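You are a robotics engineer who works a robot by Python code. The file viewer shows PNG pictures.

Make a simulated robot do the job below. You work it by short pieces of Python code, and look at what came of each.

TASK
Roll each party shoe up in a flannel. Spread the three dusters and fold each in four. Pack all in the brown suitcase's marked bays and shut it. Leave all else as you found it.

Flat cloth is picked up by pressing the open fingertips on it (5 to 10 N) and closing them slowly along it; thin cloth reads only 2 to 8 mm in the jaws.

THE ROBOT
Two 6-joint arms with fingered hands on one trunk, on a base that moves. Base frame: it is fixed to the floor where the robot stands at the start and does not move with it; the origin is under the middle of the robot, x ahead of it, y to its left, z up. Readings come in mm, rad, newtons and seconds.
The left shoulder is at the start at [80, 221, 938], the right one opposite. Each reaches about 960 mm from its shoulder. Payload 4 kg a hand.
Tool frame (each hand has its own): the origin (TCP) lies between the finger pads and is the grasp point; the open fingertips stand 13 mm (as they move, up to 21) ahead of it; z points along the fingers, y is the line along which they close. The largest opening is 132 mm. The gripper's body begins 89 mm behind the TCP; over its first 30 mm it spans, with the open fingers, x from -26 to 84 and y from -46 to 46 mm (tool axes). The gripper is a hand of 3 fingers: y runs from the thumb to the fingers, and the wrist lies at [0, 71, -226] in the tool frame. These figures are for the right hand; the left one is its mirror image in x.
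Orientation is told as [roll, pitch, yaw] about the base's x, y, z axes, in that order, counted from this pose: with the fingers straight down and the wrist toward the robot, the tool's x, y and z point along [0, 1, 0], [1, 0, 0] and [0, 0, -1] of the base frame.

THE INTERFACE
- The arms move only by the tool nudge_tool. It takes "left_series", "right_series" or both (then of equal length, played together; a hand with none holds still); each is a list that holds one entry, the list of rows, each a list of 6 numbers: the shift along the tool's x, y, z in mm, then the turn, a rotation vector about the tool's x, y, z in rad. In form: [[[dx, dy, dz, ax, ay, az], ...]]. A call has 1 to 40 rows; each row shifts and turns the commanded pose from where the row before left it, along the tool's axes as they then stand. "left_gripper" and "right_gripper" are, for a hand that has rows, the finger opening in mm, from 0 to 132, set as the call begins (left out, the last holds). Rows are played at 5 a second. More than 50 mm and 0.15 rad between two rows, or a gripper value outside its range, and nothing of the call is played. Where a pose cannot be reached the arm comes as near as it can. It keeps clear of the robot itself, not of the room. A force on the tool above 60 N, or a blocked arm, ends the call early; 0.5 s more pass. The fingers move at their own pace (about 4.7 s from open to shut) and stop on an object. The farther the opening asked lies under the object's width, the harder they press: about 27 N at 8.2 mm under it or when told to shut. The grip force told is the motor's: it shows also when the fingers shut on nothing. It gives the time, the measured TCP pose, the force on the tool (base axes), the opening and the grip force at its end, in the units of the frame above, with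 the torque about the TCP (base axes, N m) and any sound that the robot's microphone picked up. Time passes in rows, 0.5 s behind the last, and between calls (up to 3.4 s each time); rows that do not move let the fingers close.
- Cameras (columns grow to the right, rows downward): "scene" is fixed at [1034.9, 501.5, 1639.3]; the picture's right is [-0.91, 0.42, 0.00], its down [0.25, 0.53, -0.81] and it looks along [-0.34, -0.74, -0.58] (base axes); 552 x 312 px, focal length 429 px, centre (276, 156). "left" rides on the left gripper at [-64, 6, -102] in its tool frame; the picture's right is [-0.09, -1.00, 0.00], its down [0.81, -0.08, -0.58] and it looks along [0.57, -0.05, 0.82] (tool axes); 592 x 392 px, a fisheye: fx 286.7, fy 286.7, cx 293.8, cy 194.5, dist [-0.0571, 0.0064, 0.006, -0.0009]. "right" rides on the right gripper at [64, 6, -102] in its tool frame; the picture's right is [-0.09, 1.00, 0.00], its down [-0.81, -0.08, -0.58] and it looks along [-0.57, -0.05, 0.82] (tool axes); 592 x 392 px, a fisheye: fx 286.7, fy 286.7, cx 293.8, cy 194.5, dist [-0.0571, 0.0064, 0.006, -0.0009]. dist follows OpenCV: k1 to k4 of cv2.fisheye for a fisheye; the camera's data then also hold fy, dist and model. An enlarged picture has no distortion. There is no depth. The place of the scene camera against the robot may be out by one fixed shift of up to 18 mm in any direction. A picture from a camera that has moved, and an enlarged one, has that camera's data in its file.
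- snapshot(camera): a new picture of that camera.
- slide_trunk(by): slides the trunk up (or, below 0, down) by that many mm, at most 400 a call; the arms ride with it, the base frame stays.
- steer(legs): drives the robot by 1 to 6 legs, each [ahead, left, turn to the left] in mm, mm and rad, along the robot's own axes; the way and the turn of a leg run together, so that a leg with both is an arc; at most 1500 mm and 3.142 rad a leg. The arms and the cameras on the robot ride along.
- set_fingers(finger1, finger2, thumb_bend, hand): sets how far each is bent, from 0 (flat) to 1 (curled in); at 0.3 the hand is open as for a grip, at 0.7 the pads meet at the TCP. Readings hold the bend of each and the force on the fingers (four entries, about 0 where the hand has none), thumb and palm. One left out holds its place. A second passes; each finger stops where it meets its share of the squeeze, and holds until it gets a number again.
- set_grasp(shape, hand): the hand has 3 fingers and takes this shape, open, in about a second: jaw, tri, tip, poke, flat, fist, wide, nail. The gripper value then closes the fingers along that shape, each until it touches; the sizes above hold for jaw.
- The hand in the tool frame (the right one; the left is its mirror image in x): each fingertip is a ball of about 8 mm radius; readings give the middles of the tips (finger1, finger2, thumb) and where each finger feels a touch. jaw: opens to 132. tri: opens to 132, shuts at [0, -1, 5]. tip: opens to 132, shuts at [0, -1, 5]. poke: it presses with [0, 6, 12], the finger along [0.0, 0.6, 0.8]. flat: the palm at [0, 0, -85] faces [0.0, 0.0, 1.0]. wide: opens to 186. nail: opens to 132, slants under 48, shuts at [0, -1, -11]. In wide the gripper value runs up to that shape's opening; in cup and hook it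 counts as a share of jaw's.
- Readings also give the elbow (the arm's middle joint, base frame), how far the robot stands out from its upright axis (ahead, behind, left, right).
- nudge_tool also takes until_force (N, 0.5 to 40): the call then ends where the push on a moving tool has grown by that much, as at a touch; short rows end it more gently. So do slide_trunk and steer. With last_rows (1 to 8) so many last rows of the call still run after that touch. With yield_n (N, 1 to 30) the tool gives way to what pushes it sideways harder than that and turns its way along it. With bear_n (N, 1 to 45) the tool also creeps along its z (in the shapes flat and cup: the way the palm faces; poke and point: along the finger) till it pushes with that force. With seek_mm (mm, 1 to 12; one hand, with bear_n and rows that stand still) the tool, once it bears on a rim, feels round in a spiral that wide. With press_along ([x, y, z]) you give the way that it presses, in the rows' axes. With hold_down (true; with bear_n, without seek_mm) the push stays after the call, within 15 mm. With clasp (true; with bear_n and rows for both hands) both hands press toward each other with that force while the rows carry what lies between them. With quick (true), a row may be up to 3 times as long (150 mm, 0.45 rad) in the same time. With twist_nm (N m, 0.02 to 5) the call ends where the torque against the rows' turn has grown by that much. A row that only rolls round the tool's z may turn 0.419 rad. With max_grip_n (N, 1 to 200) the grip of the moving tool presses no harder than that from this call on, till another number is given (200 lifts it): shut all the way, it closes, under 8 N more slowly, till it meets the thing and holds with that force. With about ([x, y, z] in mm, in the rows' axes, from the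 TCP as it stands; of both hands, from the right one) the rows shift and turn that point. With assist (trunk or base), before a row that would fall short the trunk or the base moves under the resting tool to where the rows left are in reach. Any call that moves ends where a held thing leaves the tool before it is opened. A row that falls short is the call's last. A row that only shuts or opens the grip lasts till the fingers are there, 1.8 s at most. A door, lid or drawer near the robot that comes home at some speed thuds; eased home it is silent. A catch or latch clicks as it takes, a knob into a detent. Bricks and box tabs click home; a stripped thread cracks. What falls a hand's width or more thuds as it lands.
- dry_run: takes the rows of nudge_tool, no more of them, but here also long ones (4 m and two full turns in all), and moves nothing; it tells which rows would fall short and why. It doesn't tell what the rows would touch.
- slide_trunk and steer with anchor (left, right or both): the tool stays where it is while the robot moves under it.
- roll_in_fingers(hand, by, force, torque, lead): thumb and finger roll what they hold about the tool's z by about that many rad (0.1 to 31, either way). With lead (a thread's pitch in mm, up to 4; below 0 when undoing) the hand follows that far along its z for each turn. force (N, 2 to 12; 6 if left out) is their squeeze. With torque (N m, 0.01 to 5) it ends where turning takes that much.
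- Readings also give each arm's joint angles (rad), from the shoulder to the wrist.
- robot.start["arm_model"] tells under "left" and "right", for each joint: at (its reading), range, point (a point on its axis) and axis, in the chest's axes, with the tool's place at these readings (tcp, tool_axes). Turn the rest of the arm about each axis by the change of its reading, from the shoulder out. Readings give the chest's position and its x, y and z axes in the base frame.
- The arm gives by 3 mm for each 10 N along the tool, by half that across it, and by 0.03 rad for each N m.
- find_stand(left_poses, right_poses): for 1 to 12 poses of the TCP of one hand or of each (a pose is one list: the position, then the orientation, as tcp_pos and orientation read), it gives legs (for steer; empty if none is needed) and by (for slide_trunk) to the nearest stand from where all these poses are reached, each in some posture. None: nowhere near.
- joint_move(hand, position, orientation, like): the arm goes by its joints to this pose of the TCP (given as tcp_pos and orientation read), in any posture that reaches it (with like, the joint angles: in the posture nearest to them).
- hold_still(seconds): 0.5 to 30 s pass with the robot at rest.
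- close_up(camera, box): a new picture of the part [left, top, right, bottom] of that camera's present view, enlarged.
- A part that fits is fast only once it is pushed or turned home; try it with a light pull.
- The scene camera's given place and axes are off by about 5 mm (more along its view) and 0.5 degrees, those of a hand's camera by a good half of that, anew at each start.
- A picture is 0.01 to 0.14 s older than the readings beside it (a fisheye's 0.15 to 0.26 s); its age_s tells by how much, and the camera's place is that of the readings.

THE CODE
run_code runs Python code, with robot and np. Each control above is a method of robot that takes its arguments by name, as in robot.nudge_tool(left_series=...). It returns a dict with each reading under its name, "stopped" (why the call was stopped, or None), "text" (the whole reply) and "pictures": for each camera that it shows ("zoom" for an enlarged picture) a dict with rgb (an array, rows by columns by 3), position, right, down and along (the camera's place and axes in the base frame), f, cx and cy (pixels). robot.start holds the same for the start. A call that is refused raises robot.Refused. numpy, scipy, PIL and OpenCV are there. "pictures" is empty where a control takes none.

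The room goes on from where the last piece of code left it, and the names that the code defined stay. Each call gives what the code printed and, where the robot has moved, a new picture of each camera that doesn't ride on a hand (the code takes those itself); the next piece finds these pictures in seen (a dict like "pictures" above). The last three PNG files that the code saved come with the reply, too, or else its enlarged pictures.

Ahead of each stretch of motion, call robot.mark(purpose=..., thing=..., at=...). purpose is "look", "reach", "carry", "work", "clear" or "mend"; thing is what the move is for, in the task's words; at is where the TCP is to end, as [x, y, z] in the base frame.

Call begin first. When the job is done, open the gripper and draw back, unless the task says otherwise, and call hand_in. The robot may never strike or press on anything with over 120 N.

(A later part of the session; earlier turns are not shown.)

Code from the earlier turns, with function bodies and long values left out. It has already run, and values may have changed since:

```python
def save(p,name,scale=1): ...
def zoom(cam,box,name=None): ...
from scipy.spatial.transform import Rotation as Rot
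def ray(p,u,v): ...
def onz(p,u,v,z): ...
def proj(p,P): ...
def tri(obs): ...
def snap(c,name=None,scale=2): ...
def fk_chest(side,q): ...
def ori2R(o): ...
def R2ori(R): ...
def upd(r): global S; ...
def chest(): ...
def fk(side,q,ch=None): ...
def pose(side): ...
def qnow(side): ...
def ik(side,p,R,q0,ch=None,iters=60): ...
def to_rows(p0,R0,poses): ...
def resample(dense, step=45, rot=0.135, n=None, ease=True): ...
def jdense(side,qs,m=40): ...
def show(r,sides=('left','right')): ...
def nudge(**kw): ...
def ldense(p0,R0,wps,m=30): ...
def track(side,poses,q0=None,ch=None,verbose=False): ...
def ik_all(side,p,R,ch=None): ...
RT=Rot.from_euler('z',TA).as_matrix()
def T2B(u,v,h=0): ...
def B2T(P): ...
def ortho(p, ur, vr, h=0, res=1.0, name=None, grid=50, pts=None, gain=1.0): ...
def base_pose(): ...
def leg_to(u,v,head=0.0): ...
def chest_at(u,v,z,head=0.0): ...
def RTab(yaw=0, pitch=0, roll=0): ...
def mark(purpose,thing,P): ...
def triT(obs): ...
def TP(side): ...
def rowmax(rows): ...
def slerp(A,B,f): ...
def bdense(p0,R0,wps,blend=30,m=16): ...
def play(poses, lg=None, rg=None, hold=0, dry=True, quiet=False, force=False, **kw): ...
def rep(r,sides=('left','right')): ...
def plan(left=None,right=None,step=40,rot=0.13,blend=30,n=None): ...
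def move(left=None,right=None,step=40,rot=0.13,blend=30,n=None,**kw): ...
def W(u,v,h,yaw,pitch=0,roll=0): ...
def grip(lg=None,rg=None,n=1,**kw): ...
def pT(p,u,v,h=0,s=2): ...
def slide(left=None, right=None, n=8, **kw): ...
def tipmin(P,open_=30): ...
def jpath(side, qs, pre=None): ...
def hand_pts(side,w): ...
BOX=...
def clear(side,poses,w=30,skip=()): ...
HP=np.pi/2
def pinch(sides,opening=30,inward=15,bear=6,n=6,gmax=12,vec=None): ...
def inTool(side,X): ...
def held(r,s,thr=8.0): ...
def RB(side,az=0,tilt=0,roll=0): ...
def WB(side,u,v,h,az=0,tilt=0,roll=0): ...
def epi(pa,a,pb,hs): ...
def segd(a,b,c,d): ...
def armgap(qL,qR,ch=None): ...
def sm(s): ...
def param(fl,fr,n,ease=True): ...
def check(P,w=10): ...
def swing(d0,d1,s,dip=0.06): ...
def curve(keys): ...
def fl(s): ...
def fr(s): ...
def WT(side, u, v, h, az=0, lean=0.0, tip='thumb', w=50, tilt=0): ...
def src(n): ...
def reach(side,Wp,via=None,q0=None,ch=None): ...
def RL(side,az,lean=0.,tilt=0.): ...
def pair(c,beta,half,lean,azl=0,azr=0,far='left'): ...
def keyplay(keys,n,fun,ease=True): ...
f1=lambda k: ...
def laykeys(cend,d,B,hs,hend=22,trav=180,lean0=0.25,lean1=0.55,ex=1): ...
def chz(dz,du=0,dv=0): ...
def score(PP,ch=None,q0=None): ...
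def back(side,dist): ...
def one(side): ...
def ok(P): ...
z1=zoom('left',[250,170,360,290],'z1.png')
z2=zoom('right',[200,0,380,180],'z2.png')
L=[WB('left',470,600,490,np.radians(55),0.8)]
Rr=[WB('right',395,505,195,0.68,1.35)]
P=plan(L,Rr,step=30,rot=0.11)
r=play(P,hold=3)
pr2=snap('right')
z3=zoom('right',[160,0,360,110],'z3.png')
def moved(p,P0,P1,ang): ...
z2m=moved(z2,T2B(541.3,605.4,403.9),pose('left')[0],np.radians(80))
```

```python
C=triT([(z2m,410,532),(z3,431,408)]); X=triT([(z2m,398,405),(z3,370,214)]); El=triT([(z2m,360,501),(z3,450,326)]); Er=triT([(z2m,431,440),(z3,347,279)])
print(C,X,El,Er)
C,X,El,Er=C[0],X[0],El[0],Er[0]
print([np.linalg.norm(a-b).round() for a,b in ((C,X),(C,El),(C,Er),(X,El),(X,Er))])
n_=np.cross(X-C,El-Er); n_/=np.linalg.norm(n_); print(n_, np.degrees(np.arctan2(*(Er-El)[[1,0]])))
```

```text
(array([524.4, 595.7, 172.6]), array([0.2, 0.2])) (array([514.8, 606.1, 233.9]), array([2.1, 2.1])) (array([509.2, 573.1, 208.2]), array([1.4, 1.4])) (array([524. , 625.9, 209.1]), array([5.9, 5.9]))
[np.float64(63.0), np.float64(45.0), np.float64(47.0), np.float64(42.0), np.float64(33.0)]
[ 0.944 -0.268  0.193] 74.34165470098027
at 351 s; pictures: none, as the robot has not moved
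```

```python
def gp(side,G,az,tilt,backoff=0,roll=0):
    R=RB(side,az,tilt,roll); return (T2B(*G)-R[:,2]*(4.5+backoff),R)
G=C+(X-C)/np.linalg.norm(X-C)*26; print(G)
azr=np.radians(58)
P=plan(None,[gp('right',G,azr,1.45,85),gp('right',G,azr,1.45,38)],step=22); check(P,44)
print(score(plan(None,[gp('right',G,azr,1.45,0)])))
mark('mend','teal duster',gp('right',G,azr,1.45)[0])
r=play(P)
pr=snap('right','r.png')
```

```text
[520.433 599.998 197.934]
right ik 0.1 end q [ 0.09  0.39  0.82  1.4  -1.75 -0.31] {} rowmax [21.024  0.089]
every row is in reach
{'right': (0.1, 'q5', 1.68, 'q6', 0.38, 'elb', 0.64)}
t 352.4 stopped: None
  right T [497.7 565.  202.6] yaw,pitch,roll [-0.07 -0.55  1.43] F_T [ 1.7 -0.4 -0.5] w 43.2 gf 0.1 ff [0.0, 0.1, 0.0, 0.0, 0.0] q [ 0.09  0.38  0.85  1.4  -1.76 -0.3 ]
at 353 s; pictures: scene, r.png
```

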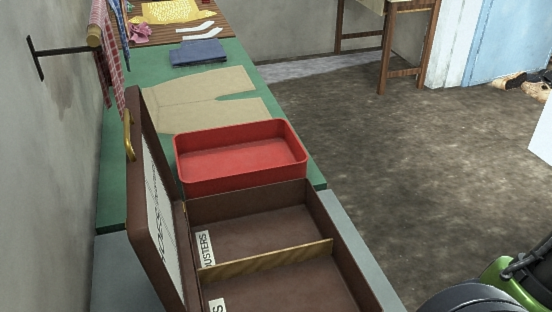

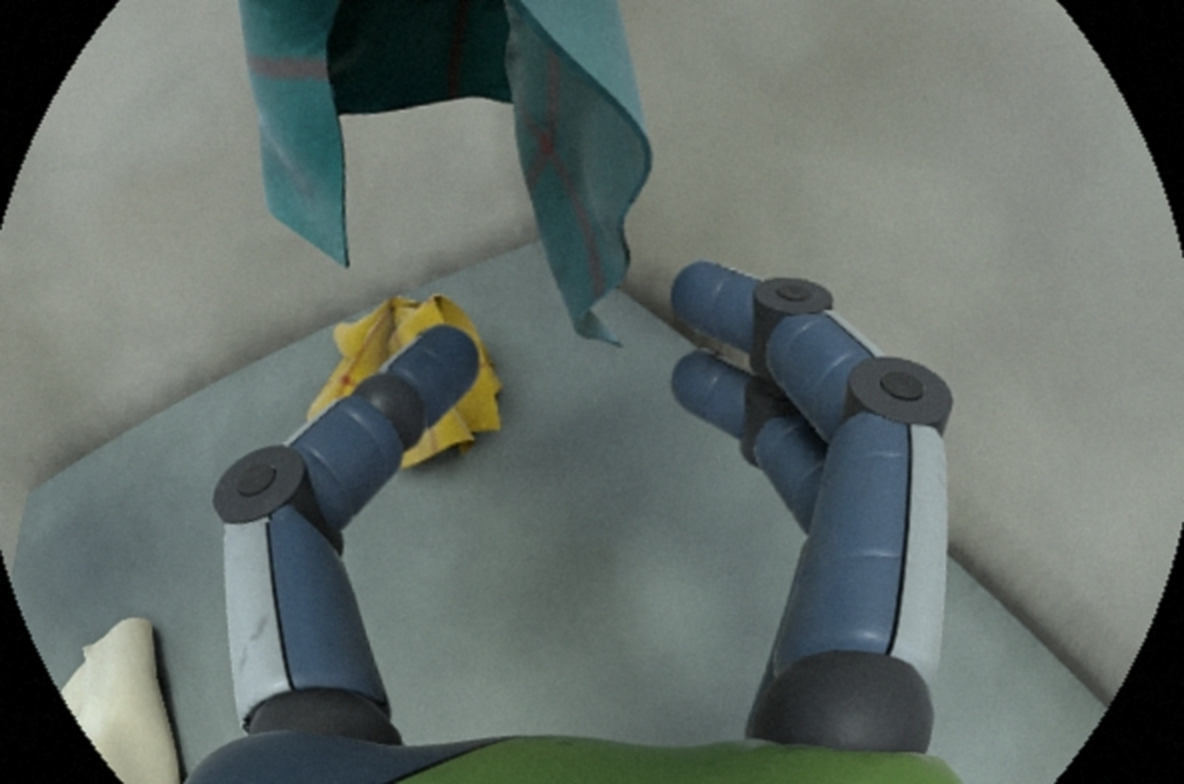

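```python
C2=triT([(z3,431,408),(pr,310.5,172.5)]); X2=triT([(z3,370,214),(pr,273.5,72)]); K=triT([(z3,253,320),(pr,174,133)]); K2=triT([(z3,97,266),(pr,135,106)]); K3=triT([(z3,247,82),(pr,164,35)])
print(C2,X2,K,K2,K3)
G2=C2[0]+(X2[0]-C2[0])/np.linalg.norm(X2[0]-C2[0])*27; print(G2)
```

```text
(array([527.8, 599.1, 171.2]), array([0.6, 0.6])) (array([516.6, 609.5, 235.7]), array([0.6, 0.6])) (array([460.3, 609.3, 222.5]), array([0.9, 0.9])) (array([444.6, 654. , 233.6]), array([2., 2.])) (array([466.3, 597.4, 270.9]), array([0.2, 0.2]))
[523.238 603.336 197.472]
at 353 s; pictures: none, as the robot has not moved
```

```python
P=plan(None,[gp('right',G2,azr,1.45,-1)],step=12)
mark('mend','teal duster',P['right'][-1][0])
r=play(P,rg=38,quiet=True)
r=grip(rg=0,n=4,max_grip_n=12); print(held(r,'right'),r['right_fingertips'])
pr=snap('right','r.png'); pl=snap('left','l.png')
```

```text
t 357.9 stopped: None
  right T [521.9 600.4 198.1] yaw,pitch,roll [-0.07 -0.56  1.43] F_T [ 1.9 -0.  -0.4] w 0.0 gf 11.7 ff [0.0, 0.0, 0.1, 0.0, 0.1] q [ 0.01  0.48  0.67  1.42 -1.67 -0.36]
  > left_mean force: [1.13, -1.4, -1.5]
  > right_mean force: [1.97, -0.4, -0.43]
True [[12.2, 5.7, 5.9], [-11.8, 6.5, 5.8], [0.8, -3.6, 5.2]]
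at 358 s; pictures: scene, r.png, l.png
```

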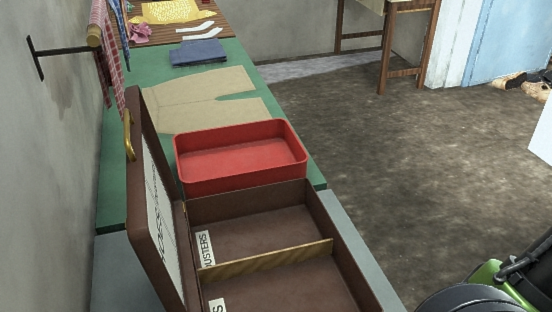

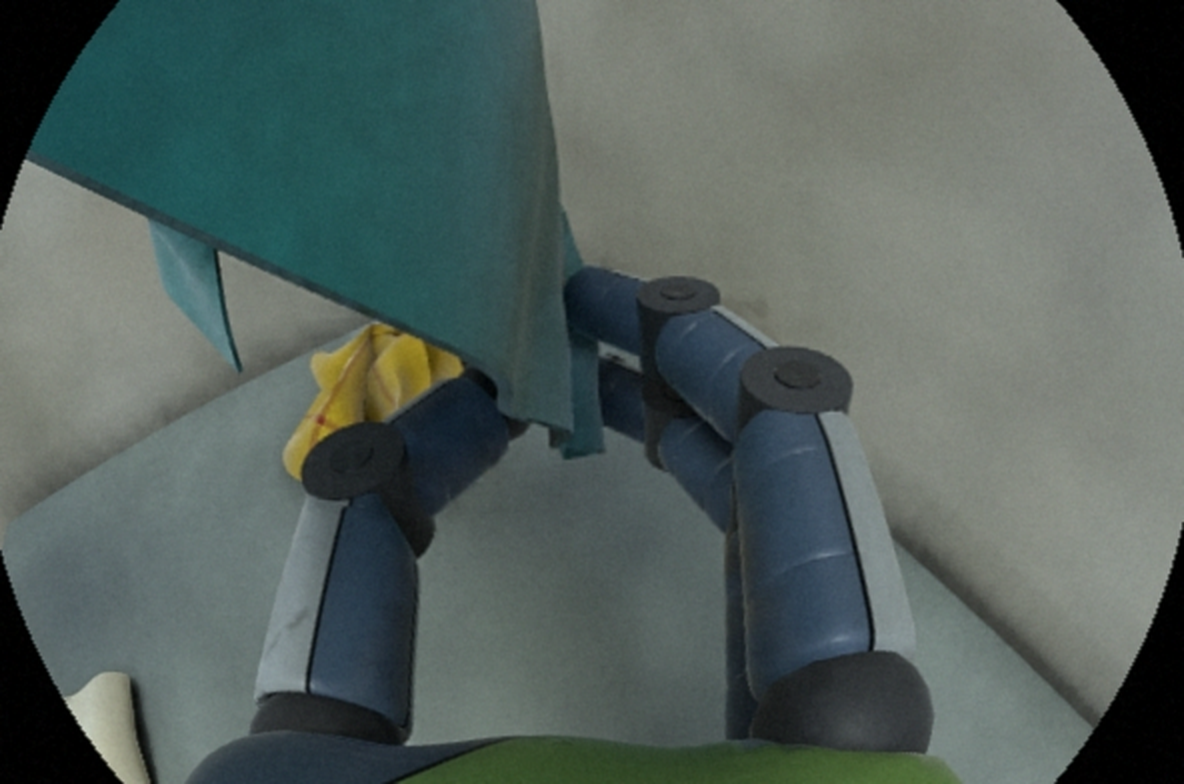

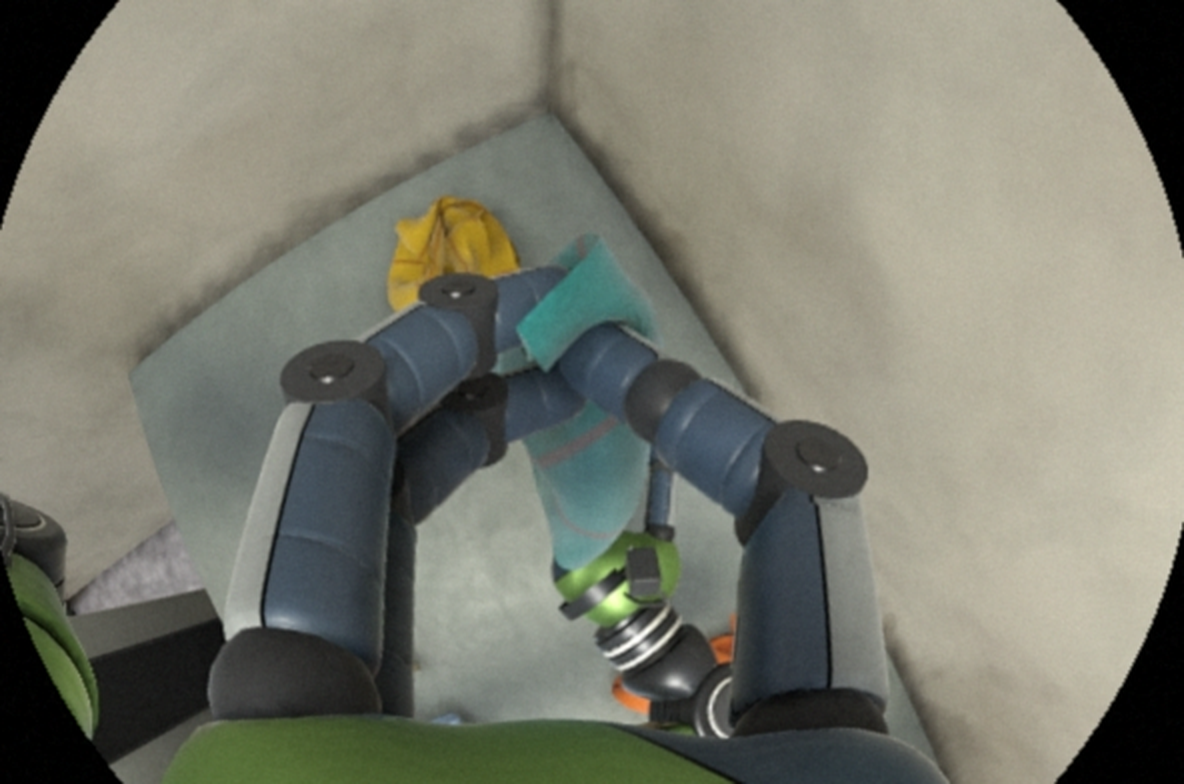

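```python
a,b=TP('left'),TP('right')
kl=curve([[a[0],a[1],a[2],np.radians(55),0.8,0],[480,700,440,np.radians(20),0.85,0],[480,750,350,np.radians(-10),0.95,0],[470,735,280,np.radians(-30),1.1,0]])
kr=curve([[b[0],b[1],b[2],azr,1.45,0],[515,525,270,np.radians(42),1.3,0.4],[505,505,370,np.radians(25),1.15,1.0],[500,560,440,np.radians(15),1.05,HP]])
P=param(lambda s:WB('left',*kl(s)),lambda s:WB('right',*kr(s)),24)
print([int(np.linalg.norm(x[0]-y[0])) for x,y in zip(P['left'],P['right'])]); check(P,4)
```

```text
[291, 285, 279, 272, 266, 261, 256, 251, 246, 241, 237, 235, 235, 237, 241, 245, 246, 245, 243, 241, 240, 239, 238, 239]
left ik 0.0 end q [ 0.2   0.    1.79  1.21 -1.57  0.56] {} rowmax [16.261  0.078]
right ik 30.7 end q [-0.35  0.34  2.1  -0.03 -2.01  0.06] {} rowmax [16.489  0.092]
armgap 235.0
right hand would fall short: row 22, 23, 24 (row 22: joint 5 at its end (1 is at the shoulder); short by 6.0 mm and 0.035 rad; no clear posture reaches the last pose from here; it does with the base -141.0 mm ahead and 141.0 to the left; it does with the tool turned by [0.227, -0.349, 0.314] rad about the base axes; with assist the robot looks for a place from which the rows are in reach)
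at 358 s; pictures: scene
```

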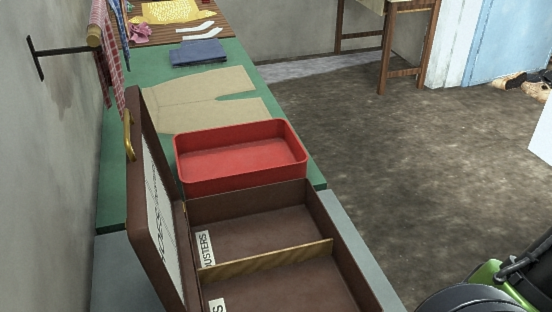

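```python
kr=curve([[b[0],b[1],b[2],azr,1.45,0],[515,525,270,np.radians(42),1.35,0.4],[510,505,365,np.radians(25),1.28,1.0],[510,565,430,np.radians(15),1.25,HP]])
P=param(lambda s:WB('left',*kl(s)),lambda s:WB('right',*kr(s)),22); check(P,4)
mark('mend','teal duster',P['right'][-1][0])
r=play(P); print(held(r,'left'),held(r,'right'))
pr=snap('right','r.png'); pl=snap('left','l.png')
```

```text
left ik 0.0 end q [ 0.2   0.    1.79  1.21 -1.57  0.56] {} rowmax [17.75   0.086]
right ik 0.1 end q [-0.36  0.21  2.12 -0.05 -1.78  0.07] {} rowmax [17.742  0.107]
armgap 230.0
every row is in reach
t 363.6 stopped: None
  left T [470.1 735.5 279.8] yaw,pitch,roll [ 0.67 -0.88 -0.78] F_T [ 1.6 -0.1 -1.9] w 2.4 gf 12.6 ff [0.0, 0.1, 0.0, 0.0, 0.1] q [ 0.2   0.    1.8   1.2  -1.56  0.56]
  right T [509.1 564.9 430.4] yaw,pitch,roll [ 0.7  -1.16  0.66] F_T [ 0.4 -0.6 -1.1] w 0.0 gf 12.5 ff [0.1, 0.0, 0.0, 0.1, 0.1] q [-0.35  0.21  2.13 -0.05 -1.78  0.07]
True True
at 364 s; pictures: scene, r.png, l.png
```

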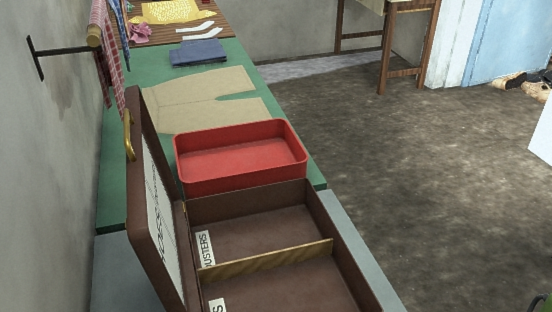

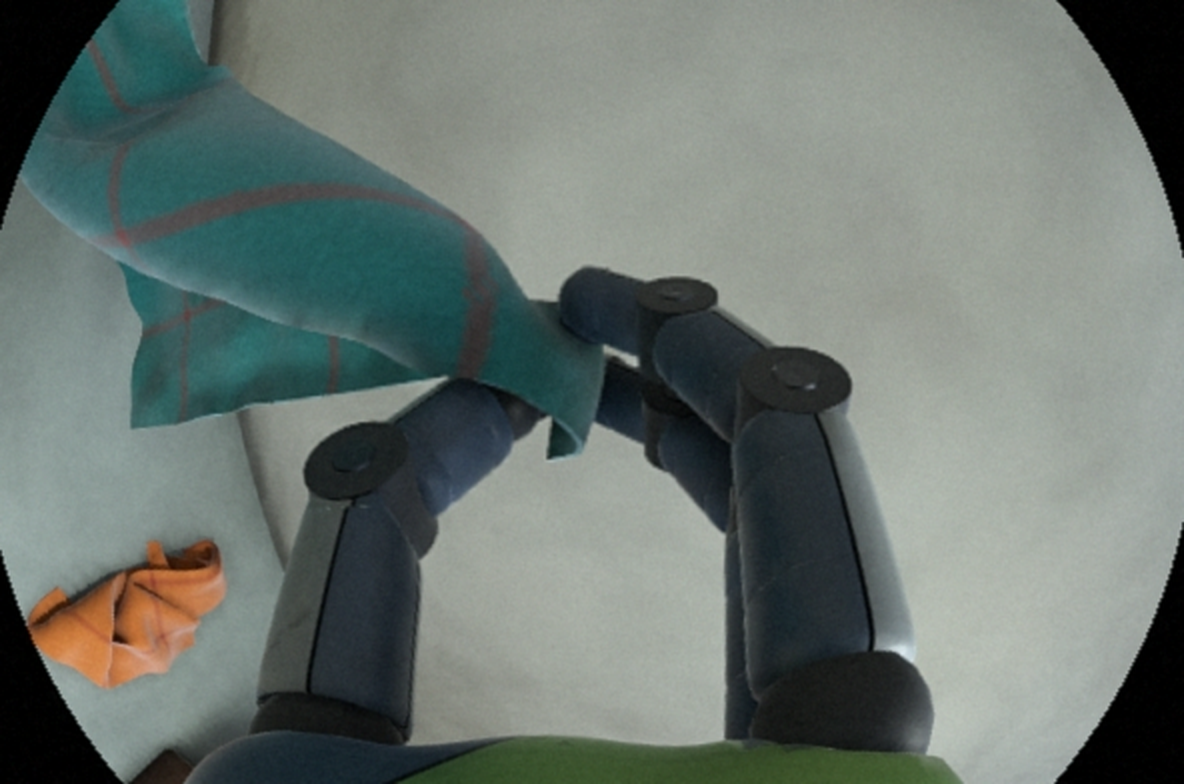

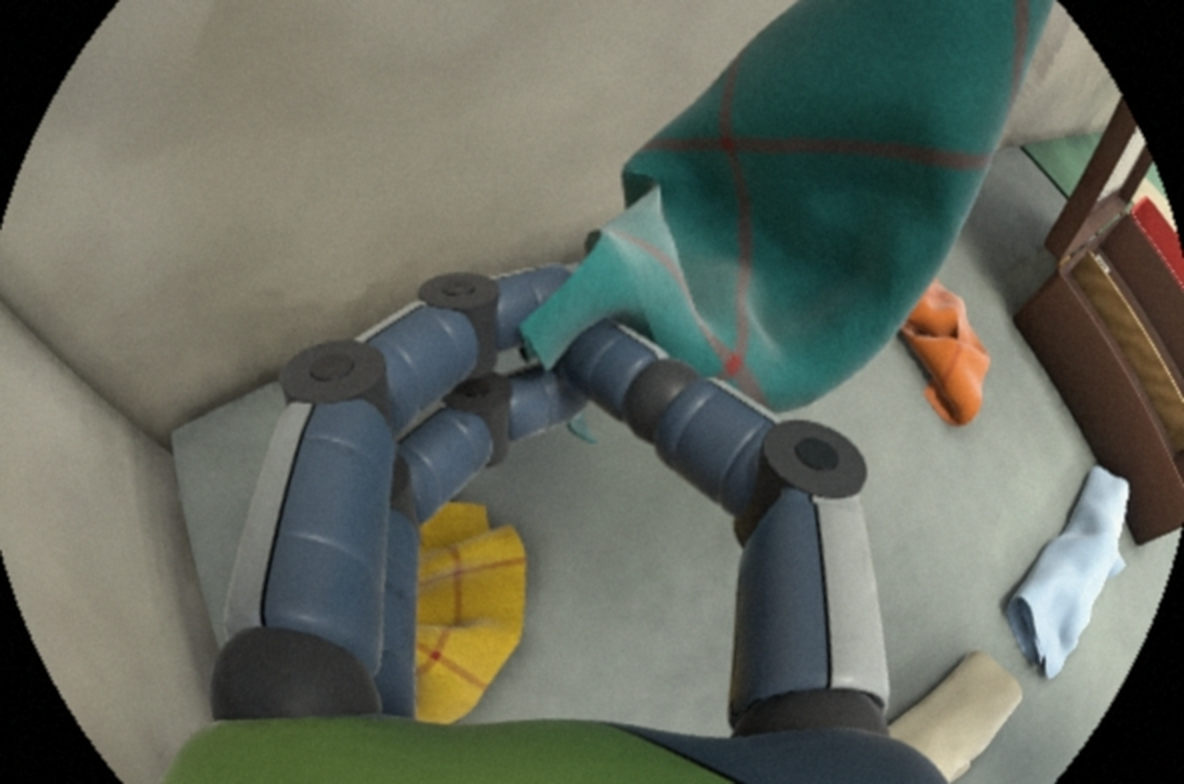

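```python
P=plan([WB('left',440,735,262,np.radians(-42),1.22),WB('left',425,705,232,np.radians(-50),1.35)],None,step=12)
P['left']=[pose('left')]*3+P['left']; check(P,44)
mark('mend','teal duster',P['left'][-1][0])
r=play(P,lg=44,hold=3)
pr=snap('right','r.png'); pl=snap('left','l.png')
```

```text
left ik 0.0 end q [ 0.25  0.04  1.45  1.38 -1.82  0.02] {'wallS': (10.7, 7)} rowmax [11.068  0.077]
every row is in reach
t 367.2 stopped: None
  left T [425.1 704.6 231.8] yaw,pitch,roll [ 0.18 -0.68 -1.28] F_T [ 3.   1.2 -1.9] w 43.0 gf 0.1 ff [0.0, 0.0, 0.1, 0.0, 0.0] q [ 0.25  0.04  1.46  1.37 -1.82  0.02]
  > left_mean force: [2.88, 0.68, -1.77]
  > right_mean force: [0.22, -0.82, -1.21]
at 368 s; pictures: scene, r.png, l.png
```

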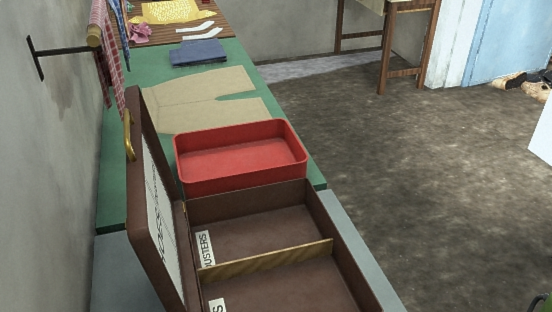

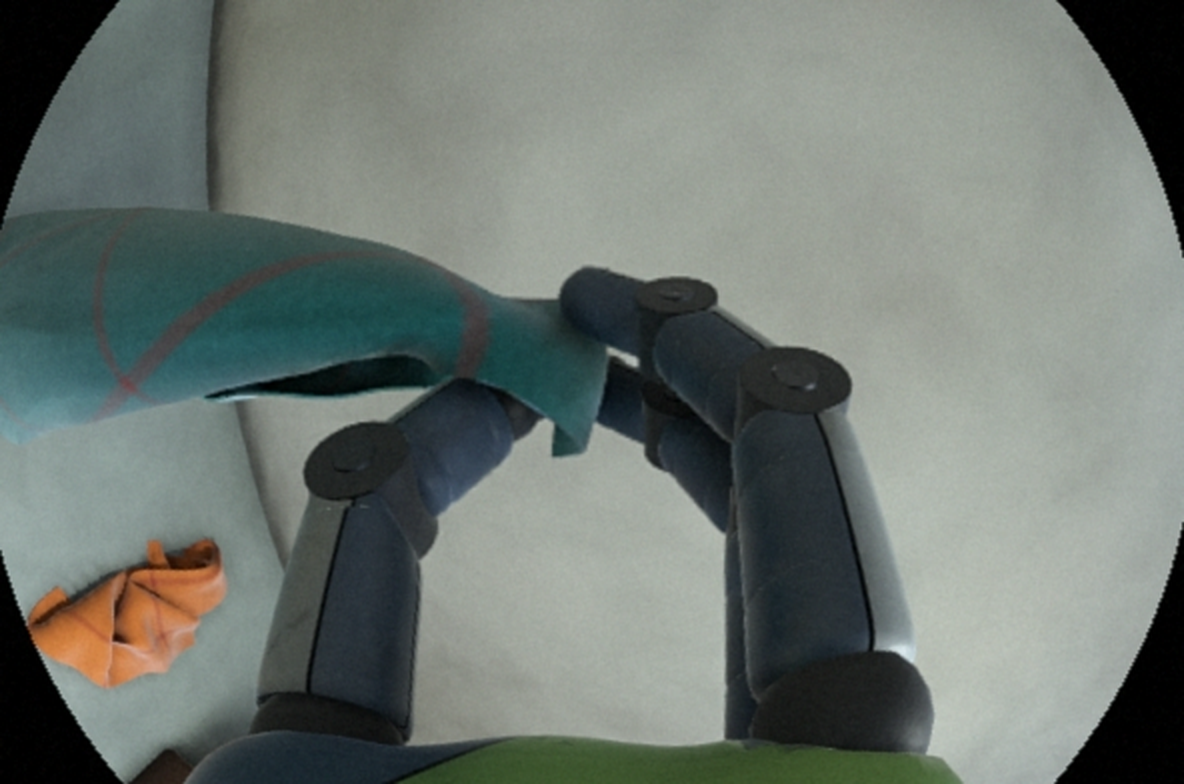

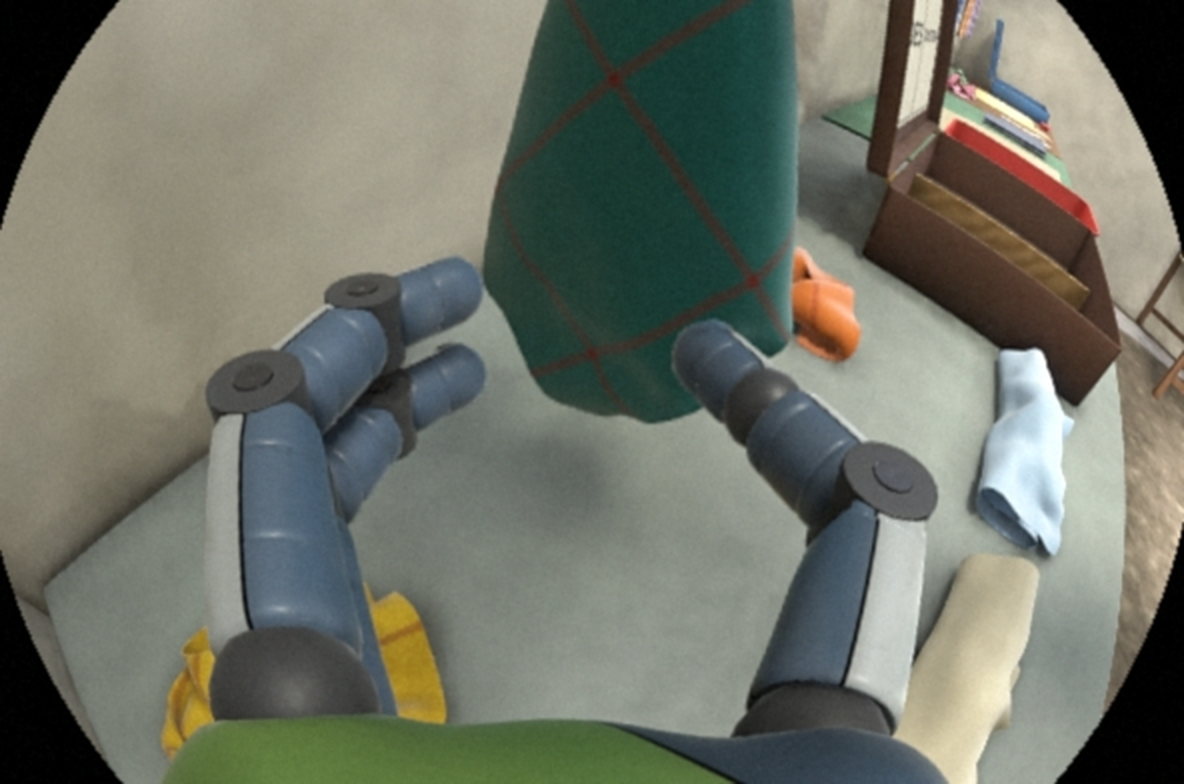

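```python
print(BOX)
for az_,t_,ro in ((-30,0.9,0.5),(-40,0.8,0.5),(-45,0.7,0.3),(-50,0.6,0.3),(-55,0.8,0.6),(-40,1.0,0.8),(-60,0.9,0.5),(-30,0.8,0.0),(-45,0.6,0.0)):
    Wp=WB('right',500,560,425,np.radians(az_),t_,ro); Pq=plan(None,[Wp]); Rt=RT.T@Wp[1]
    print(az_,t_,ro,score(Pq),'x',Rt[:,0].round(2),'y',Rt[:,1].round(2),'wrist',B2T(Wp[0]+Wp[1]@np.array([0,71,-226])).round())
Rt=RT.T@pose('right')[1]; print(Rt.T.round(2))
```

```text
{'wallL': ((100, 442), (136, 144), (0, 104)), 'wallR': ((100, 442), (-318, -310), (0, 104)), 'wallF': ((98, 106), (-318, 144), (0, 104)), 'wallB': ((435, 443), (-318, 144), (0, 104)), 'div': ((100, 440), (-108, -98), (0, 72)), 'lid': ((435, 560), (-318, 144), (100, 460)), 'wall': ((695, 800), (-2000, 2000), (-800, 2000)), 'wallS': ((-2000, 800), (995, 1100), (-800, 2000))}
-30 0.9 0.5 {'right': (0.0, 'q5', 1.78, 'q6', 1.79, 'elb', 2.02)} x [0.71 0.14 0.69] y [-0.18 -0.91  0.38] wrist [334. 584. 592.]
-40 0.8 0.5 {'right': (0.0, 'q5', 1.78, 'q6', 1.98, 'elb', 1.94)} x [ 0.78 -0.03  0.63] y [-0.31 -0.89  0.34] wrist [354. 601. 607.]
-45 0.7 0.3 {'right': (0.0, 'q5', 1.77, 'q6', 2.25, 'elb', 1.92)} x [ 0.73 -0.31  0.62] y [-0.52 -0.84  0.19] wrist [360. 604. 611.]
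-50 0.6 0.3 {'right': (0.0, 'q5', 1.78, 'q6', 2.36, 'elb', 1.88)} x [ 0.73 -0.41  0.54] y [-0.58 -0.8   0.17] wrist [377. 601. 623.]
-55 0.8 0.6 {'right': (0.0, 'q5', 1.77, 'q6', 2.13, 'elb', 1.81)} x [ 0.79 -0.15  0.59] y [-0.45 -0.8   0.41] wrist [375. 636. 611.]
-40 1.0 0.8 {'right': (0.0, 'q5', 1.77, 'q6', 1.69, 'elb', 1.91)} x [0.75 0.31 0.59] y [-0.15 -0.78  0.6 ] wrist [344. 627. 590.]
-60 0.9 0.5 {'right': (0.0, 'q5', 1.76, 'q6', 2.26, 'elb', 1.76)} x [ 0.69 -0.23  0.69] y [-0.61 -0.7   0.38] wrist [368. 664. 592.]
-30 0.8 0.0 {'right': (0.0, 'q5', 1.77, 'q6', 2.25, 'elb', 2.04)} x [ 0.6  -0.35  0.72] y [-0.5  -0.87  0.  ] wrist [324. 580. 582.]
-45 0.6 0.0 {'right': (0.0, 'q5', 1.77, 'q6', 2.54, 'elb', 1.93)} x [ 0.58 -0.58  0.56] y [-0.71 -0.71  0.  ] wrist [360. 600. 612.]
[[-0.26  0.97  0.  ]
 [ 0.31  0.08  0.95]
 [ 0.92  0.24 -0.32]]
at 368 s; pictures: none, as the robot has not moved
```

```python
P=plan([WB('left',425,668,228,np.radians(-26),1.35)],[WB('right',555,575,428,np.radians(-62),0.85,0.45)],step=30,rot=0.1); check(P,44)
```

```text
left ik 0.1 end q [ 0.02 -0.2   1.68  1.42 -1.18  0.12] {'wallS': (19.8, 0)} rowmax [1.675 0.019]
right ik 0.1 end q [-0.56  0.63  1.53 -0.45 -1.52  2.36] {} rowmax [2.146 0.097]
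armgap 254.0
every row is in reach
at 372 s; pictures: scene
```

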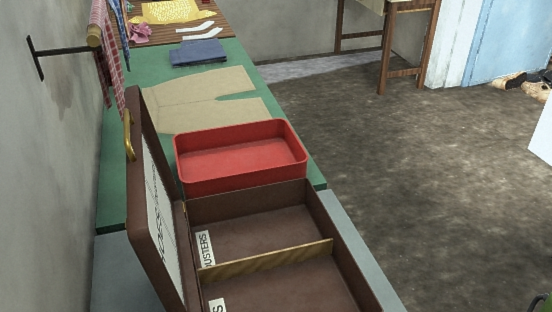

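```python
P=plan([WB('left',425,668,228,np.radians(-26),1.35)],[WB('right',555,575,428,np.radians(-62),0.85,0.45)],step=30,rot=0.13)
mark('mend','teal duster',P['right'][-1][0])
r=play(P,hold=2); print(held(r,'right'))
pr=snap('right','r.png'); pl=snap('left','l.png')
```

```text
t 376.5 stopped: None
  left T [424.8 668.5 227.9] yaw,pitch,roll [ 0.41 -1.07 -1.11] F_T [ 2.4 -0.7 -2.2] w 43.0 gf 0.0 ff [0.0, 0.1, 0.0, 0.0, 0.0] q [ 0.02 -0.2   1.69  1.43 -1.18  0.11]
  right T [555.9 575.3 428.1] yaw,pitch,roll [-2.35 -0.37 -0.79] F_T [-1.7 -1.8 -0.7] w 0.0 gf 11.9 ff [0.0, 0.0, 0.1, 0.0, 0.1] q [-0.56  0.62  1.55 -0.45 -1.52  2.35]
  > left_mean force: [2.56, -0.81, -2.47]
  > right_mean force: [-1.78, -1.48, -1.05]
True
at 377 s; pictures: scene, r.png, l.png
```

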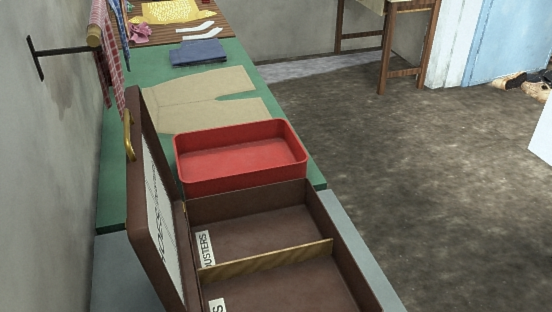

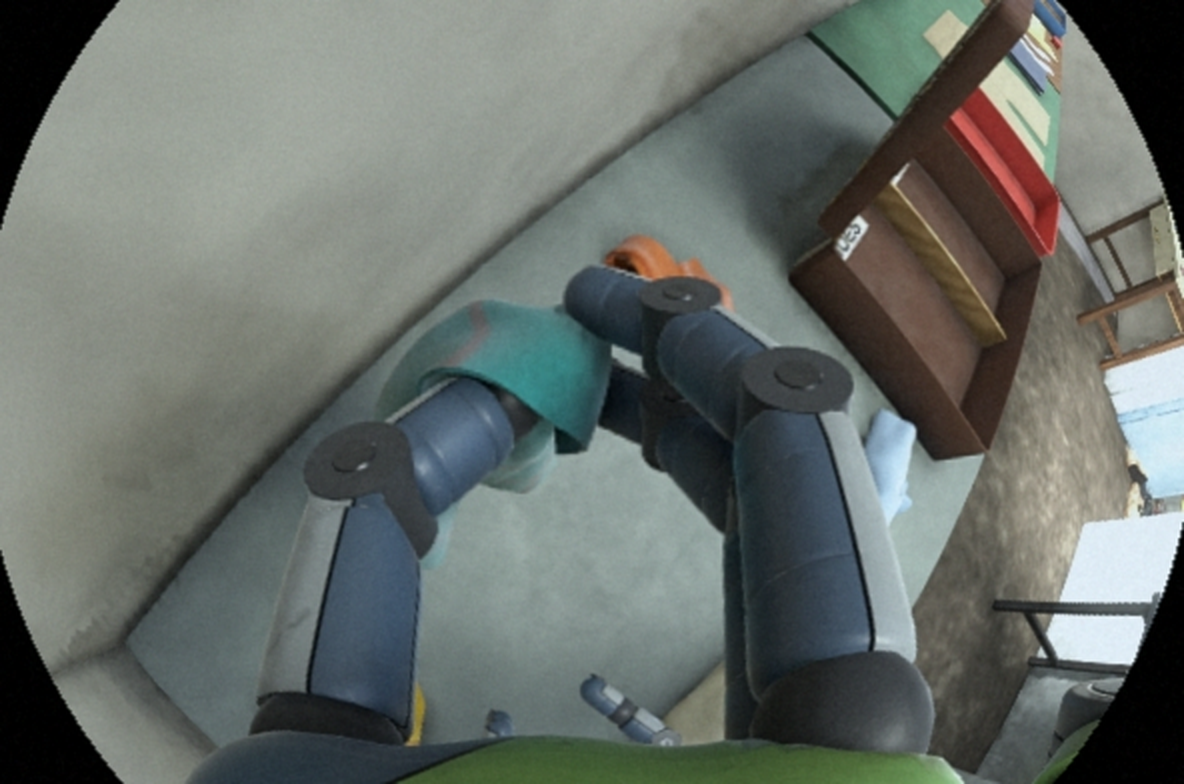

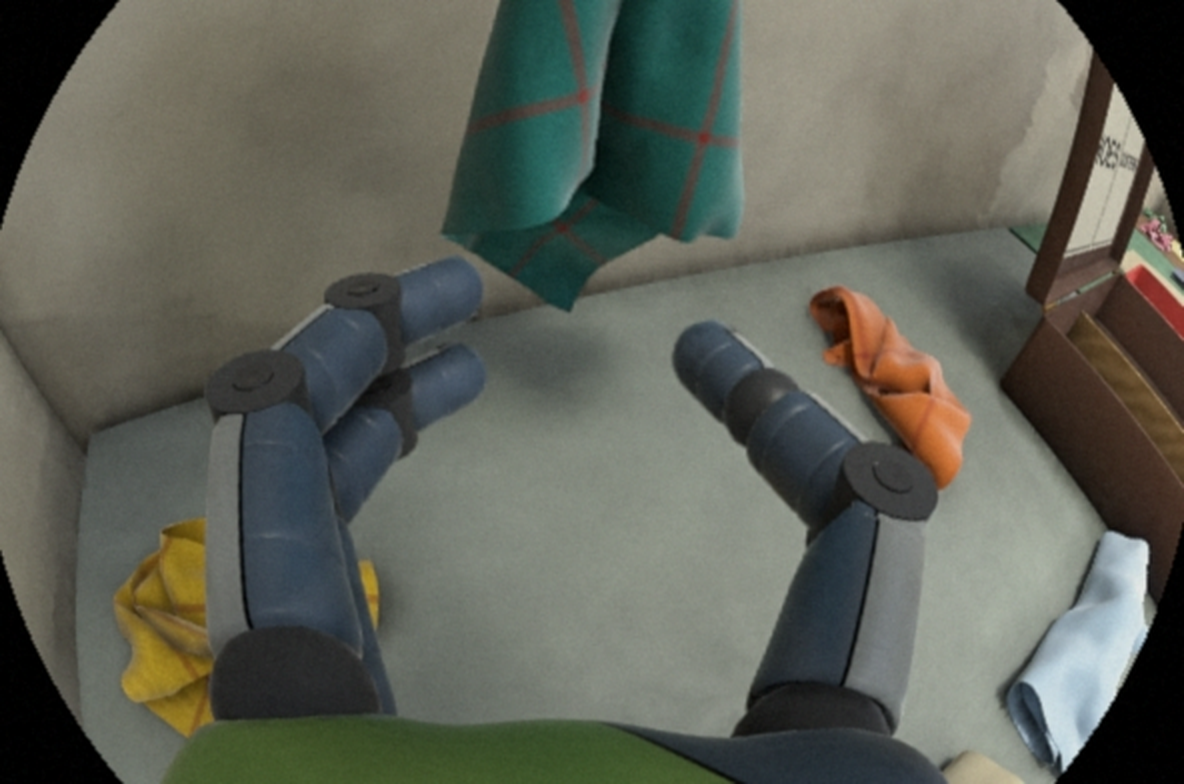

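```python
z1=zoom('left',[205,0,385,170],'z1.png'); z2=zoom('right',[170,130,330,300],'z2.png')
```

```text
at 379 s; pictures: z1.png, z2.png
```

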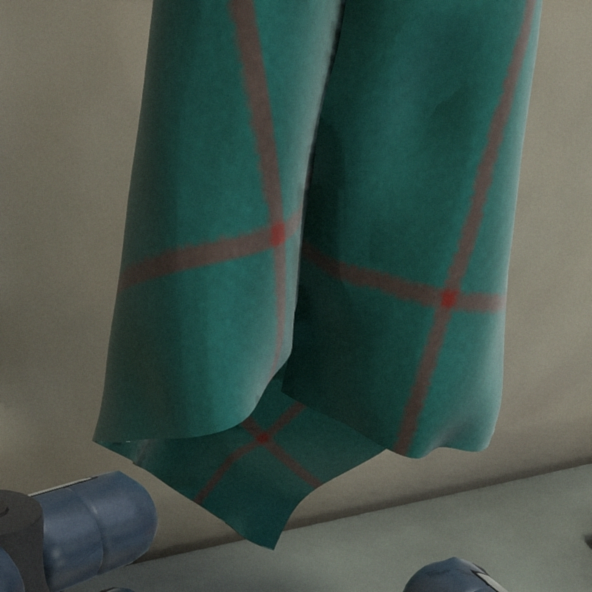

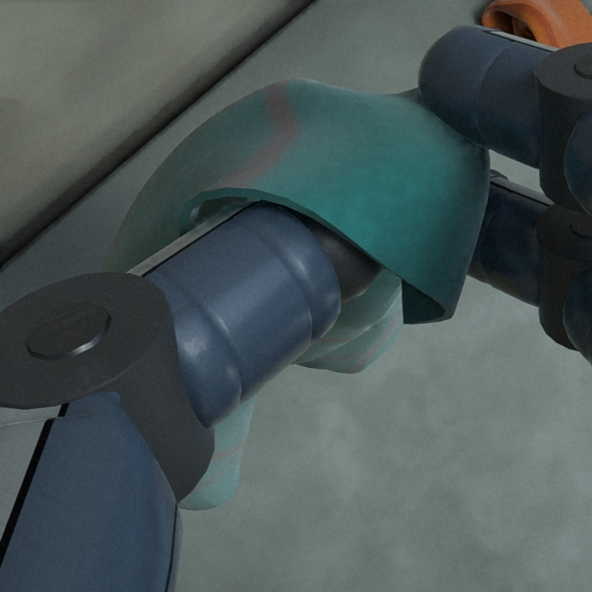

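```python
for h in (200,215,230): print(h,pT(pl,583,97,h=h).round(),pT(pl,704,138,h=h).round())
for h in (160,175,190): print(h,pT(pl,588,172,h=h).round(),pT(pl,545,222,h=h).round(),pT(pl,443,233,h=h).round())
print(pT(pl,570,310,h=60).round())
for hR in (520,560): print(hR,score(plan(None,[WB('right',545,575,hR,np.radians(-62),0.85,0.45)])))
for t_ in (1.9,2.1):
  for h in (230,280):
    Pq=plan([WB('left',455,655,h,np.radians(-26),t_)],None); print(t_,h,score(Pq),clear('left',Pq['left'],44),ok(Pq))
```

```text
200 [667. 556. 200.] [592. 516. 200.]
215 [625. 577. 215.] [560. 542. 215.]
230 [583. 598. 230.] [528. 568. 230.]
160 [636. 563. 160.] [586. 611. 160.] [594. 663. 160.]
175 [608. 578. 175.] [563. 621. 175.] [570. 668. 175.]
190 [580. 592. 190.] [540. 631. 190.] [546. 673. 190.]
[624. 572.  60.]
520 {'right': (0.1, 'q5', 1.71, 'q6', 2.34, 'elb', 1.56)}
560 {'right': (0.0, 'q5', 1.78, 'q6', 2.34, 'elb', 1.56)}
1.9 230 {'left': (0.1, 'q5', 1.33, 'q6', 0.79, 'elb', 1.07)} {} (True, 'every row is in reach')
1.9 280 {'left': (0.0, 'q5', 1.26, 'q6', 0.62, 'elb', 1.32)} {} (True, 'every row is in reach')
2.1 230 {'left': (0.1, 'q5', 1.53, 'q6', 1.12, 'elb', 0.71)} {} (True, 'every row is in reach')
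2.1 280 {'left': (0.0, 'q5', 1.41, 'q6', 0.93, 'elb', 1.06)} {} (True, 'every row is in reach')
at 379 s; pictures: scene
```

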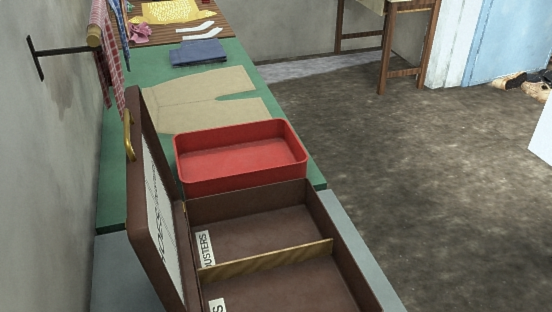

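```python
p0,R0=pose('right'); zA=z1; plA=pl
P=plan([WB('left',452,655,272,np.radians(-26),2.0)],[(T2B(528,580,578),R0)],step=16,rot=0.08); check(P,44)
mark('mend','teal duster',P['left'][-1][0])
r=play(P,hold=2); print(held(r,'right'))
pl=snap('left','l.png')
```

```text
left ik 0.0 end q [-0.04  0.01  1.17  2.04 -1.34 -0.8 ] {} rowmax [5.355 0.064]
right ik 0.1 end q [-0.6   0.83  1.68 -0.48 -1.83  2.22] {} rowmax [15.255  0.   ]
armgap 259.0
every row is in reach
t 381.5 stopped: None
  left T [452.7 655.2 272.1] yaw,pitch,roll [-0.7  -0.96 -2.38] F_T [ 3.7  1.1 -2.4] w 43.0 gf 0.0 ff [0.1, 0.0, 0.1, 0.0, 0.0] q [-0.04 -0.    1.19  2.04 -1.34 -0.79]
  right T [527.8 579.2 577.6] yaw,pitch,roll [-2.36 -0.37 -0.79] F_T [-1.  -1.8 -1.2] w 0.0 gf 12.0 ff [0.1, 0.0, 0.0, 0.0, 0.0] q [-0.6   0.83  1.69 -0.49 -1.84  2.22]
  > left_mean force: [3.74, 0.14, -2.56]
  > right_mean force: [-1.36, -1.63, -1.3]
True
at 382 s; pictures: scene, l.png
```

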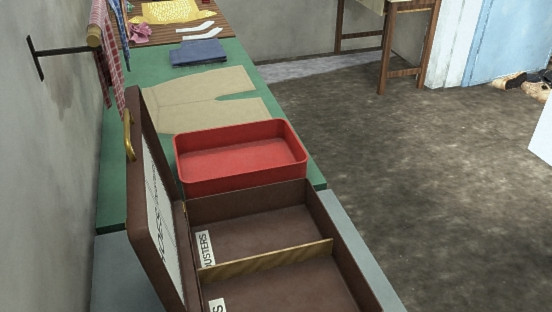

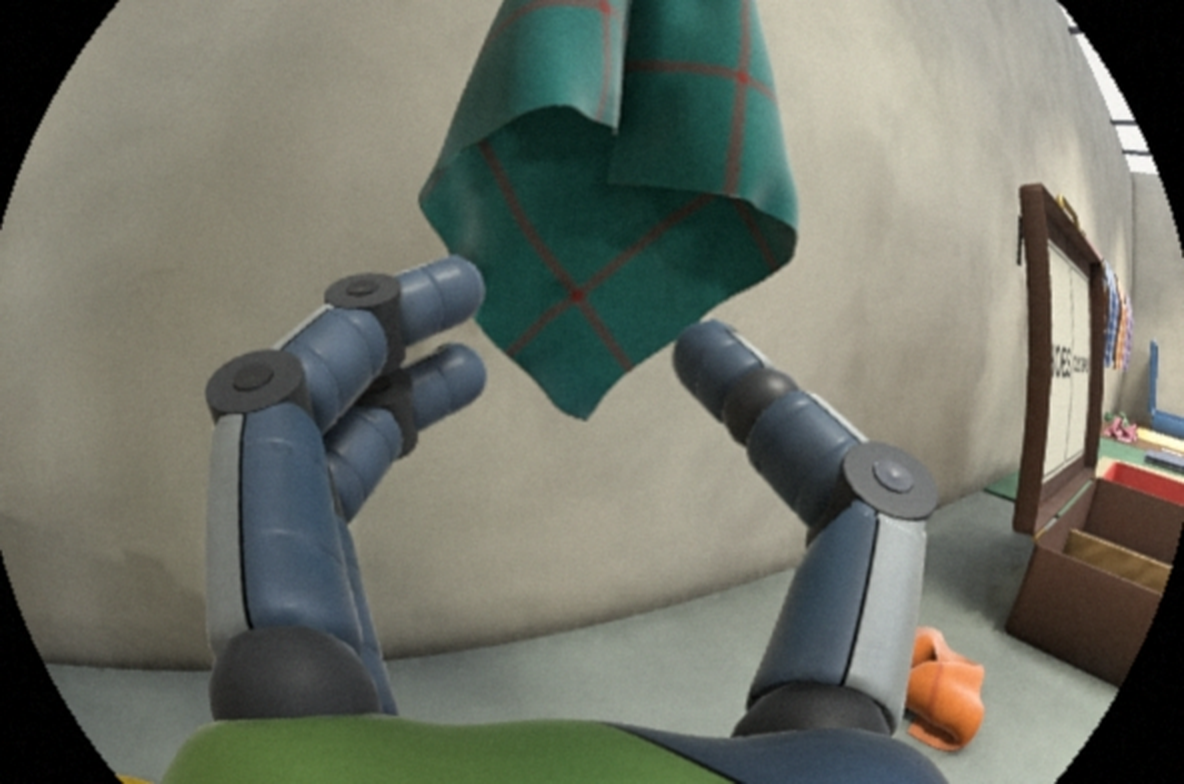

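```python
z1=zoom('left',[240,0,400,140],'z1.png'); pl=snap('left')
zAm=moved(zA,p0,pose('right')[0],0)
for nm,a_,b_ in (('Xl',(277,236),(606,8)),('Sl',(280,365),(602,120)),('Xr',(450,298),(743,77)),('Sr',(403,452),(732,195)),('Cr',(283,390),(607,184)),('low',(275,548),(585,420)),('fold',(95,440),(420,198))):
    print(nm,triT([(zAm,*a_),(pl,b_[0]/2,b_[1]/2)]))
```

```text
Xl (array([517.8, 623.5, 392.8]), array([1., 1.]))
Sl (array([528.1, 614.7, 350.2]), array([1.6, 1.6]))
Xr (array([504.9, 569.4, 376.9]), array([0.3, 0.3]))
Sr (array([501.7, 575.6, 326.4]), array([0., 0.]))
Cr (array([546.7, 601.6, 329.7]), array([0.1, 0.1]))
low (array([578.2, 583.4, 224.8]), array([1.3, 1.3]))
fold (array([554.4, 672.2, 316.4]), array([1.6, 1.6]))
at 382 s; pictures: z1.png
```

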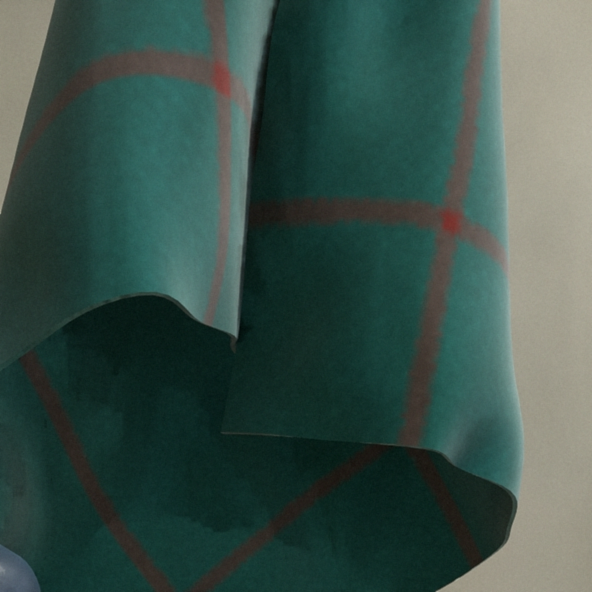

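```python
for nm,a_,b_ in (('b1',(425,458),(447,452)),('b2',(460,447),(470,474)),('fold',(495,440),(516,497))):
    print(nm,triT([(zAm,*a_),(z1,*b_)]))
G=np.array([526,589.5,340.])
for azd,t_ in ((30,2.2),(20,2.2),(20,2.35),(10,2.3)):
    Pq=plan([gp('left',G,np.radians(azd),t_,60),gp('left',G,np.radians(azd),t_,0)],None); print(azd,t_,score(Pq),ok(Pq))
```

```text
b1 (array([497.3, 568.8, 325.4]), array([0.1, 0.1]))
b2 (array([504. , 550.9, 323.2]), array([1.8, 1.8]))
fold (array([507.2, 530.7, 320.4]), array([1., 1.]))
30 2.2 {'left': (252.5, 'q5', 1.25, 'q6', 2.36, 'elb', 0.62)} (False, 'left hand would fall short: row 6, 7, 8, 9 (row 6: joint 4 at its end (1 is at the shoulder); short by 13.0 mm and 0.122 rad; another posture of the a')
20 2.2 {'left': (160.0, 'q5', 1.26, 'q6', 2.16, 'elb', 0.85)} (False, 'left hand would fall short: row 6, 7, 8 (row 6: joint 4 at its end (1 is at the shoulder); short by 11.0 mm and 0.105 rad; another posture of the arm ')
20 2.35 {'left': (114.9, 'q5', 1.27, 'q6', 2.16, 'elb', 0.55)} (False, 'left hand would fall short: row 6, 7, 8 (row 6: joint 4 at its end (1 is at the shoulder); short by 8.0 mm and 0.07 rad; another posture of the arm re')
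10 2.3 {'left': (33.9, 'q5', 1.27, 'q6', 1.9, 'elb', 0.81)} (False, 'left hand would fall short: row 6 (row 6: joint 4 at its end (1 is at the shoulder); short by 6.0 mm and 0.035 rad; another posture of the arm reaches')
at 382 s; pictures: scene
```

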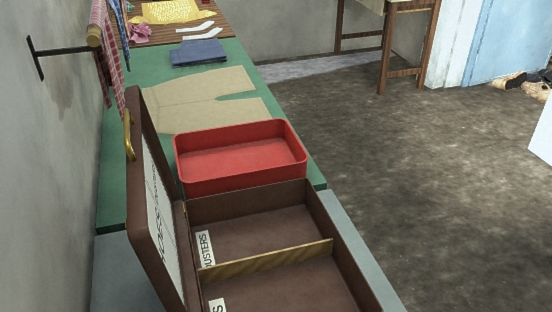

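```python
p1,R1=pose('right'); ang=np.radians(-35); Rz=Rot.from_euler('z',ang).as_matrix()
p2=T2B(500,610,578)
def mv(X): return B2T(p2+Rz@(T2B(*X)-p1))
Gn=mv(G); print(Gn,mv((546.7,601.6,329.7)),mv((578,583,225)))
azl=np.radians(-6); tl=2.28
P=plan([gp('left',Gn,azl,tl,62)],[(p2,Rz@R1)],step=20,rot=0.06); check(P,30)
print(score(plan([gp('left',Gn,azl,tl,0)],None)))
```

```text
[504.389 619.449 340.4  ] [528.286 617.488 330.1  ] [543.257 584.299 225.4  ]
left ik 0.0 end q [-0.32  0.09  0.98  2.56 -1.19 -1.49] {} rowmax [3.586 0.041]
right ik 0.1 end q [-0.66  1.03  1.23 -0.83 -1.93  2.76] {} rowmax [3.771 0.056]
armgap 285.0
every row is in reach
{'left': (0.1, 'q5', 1.29, 'q6', 1.4, 'elb', 1.03)}
at 382 s; pictures: scene
```

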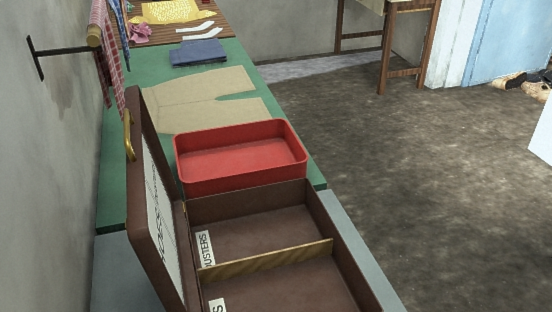

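```python
zB=z1
mark('mend','teal duster',P['left'][-1][0])
r=play(P,lg=30,hold=2); print(held(r,'right'))
pl=snap('left','l.png')
```

```text
t 384.4 stopped: None
  left T [454.2 624.5 296.5] yaw,pitch,roll [-1.41 -0.85 -3.02] F_T [ 4.4  0.4 -1.9] w 29.9 gf 0.0 ff [0.1, 0.0, 0.1, 0.0, 0.0] q [-0.32  0.08  0.99  2.56 -1.18 -1.49]
  right T [499.7 610.1 578.4] yaw,pitch,roll [-2.77  0.09 -0.85] F_T [-0.9 -2.7 -1. ] w 0.0 gf 12.4 ff [0.1, 0.1, 0.0, 0.1, 0.0] q [-0.66  1.03  1.24 -0.83 -1.94  2.75]
  > left_mean force: [4.4, -0.2, -1.96]
  > right_mean force: [-1.34, -2.38, -1.02]
True
at 385 s; pictures: scene, l.png
```

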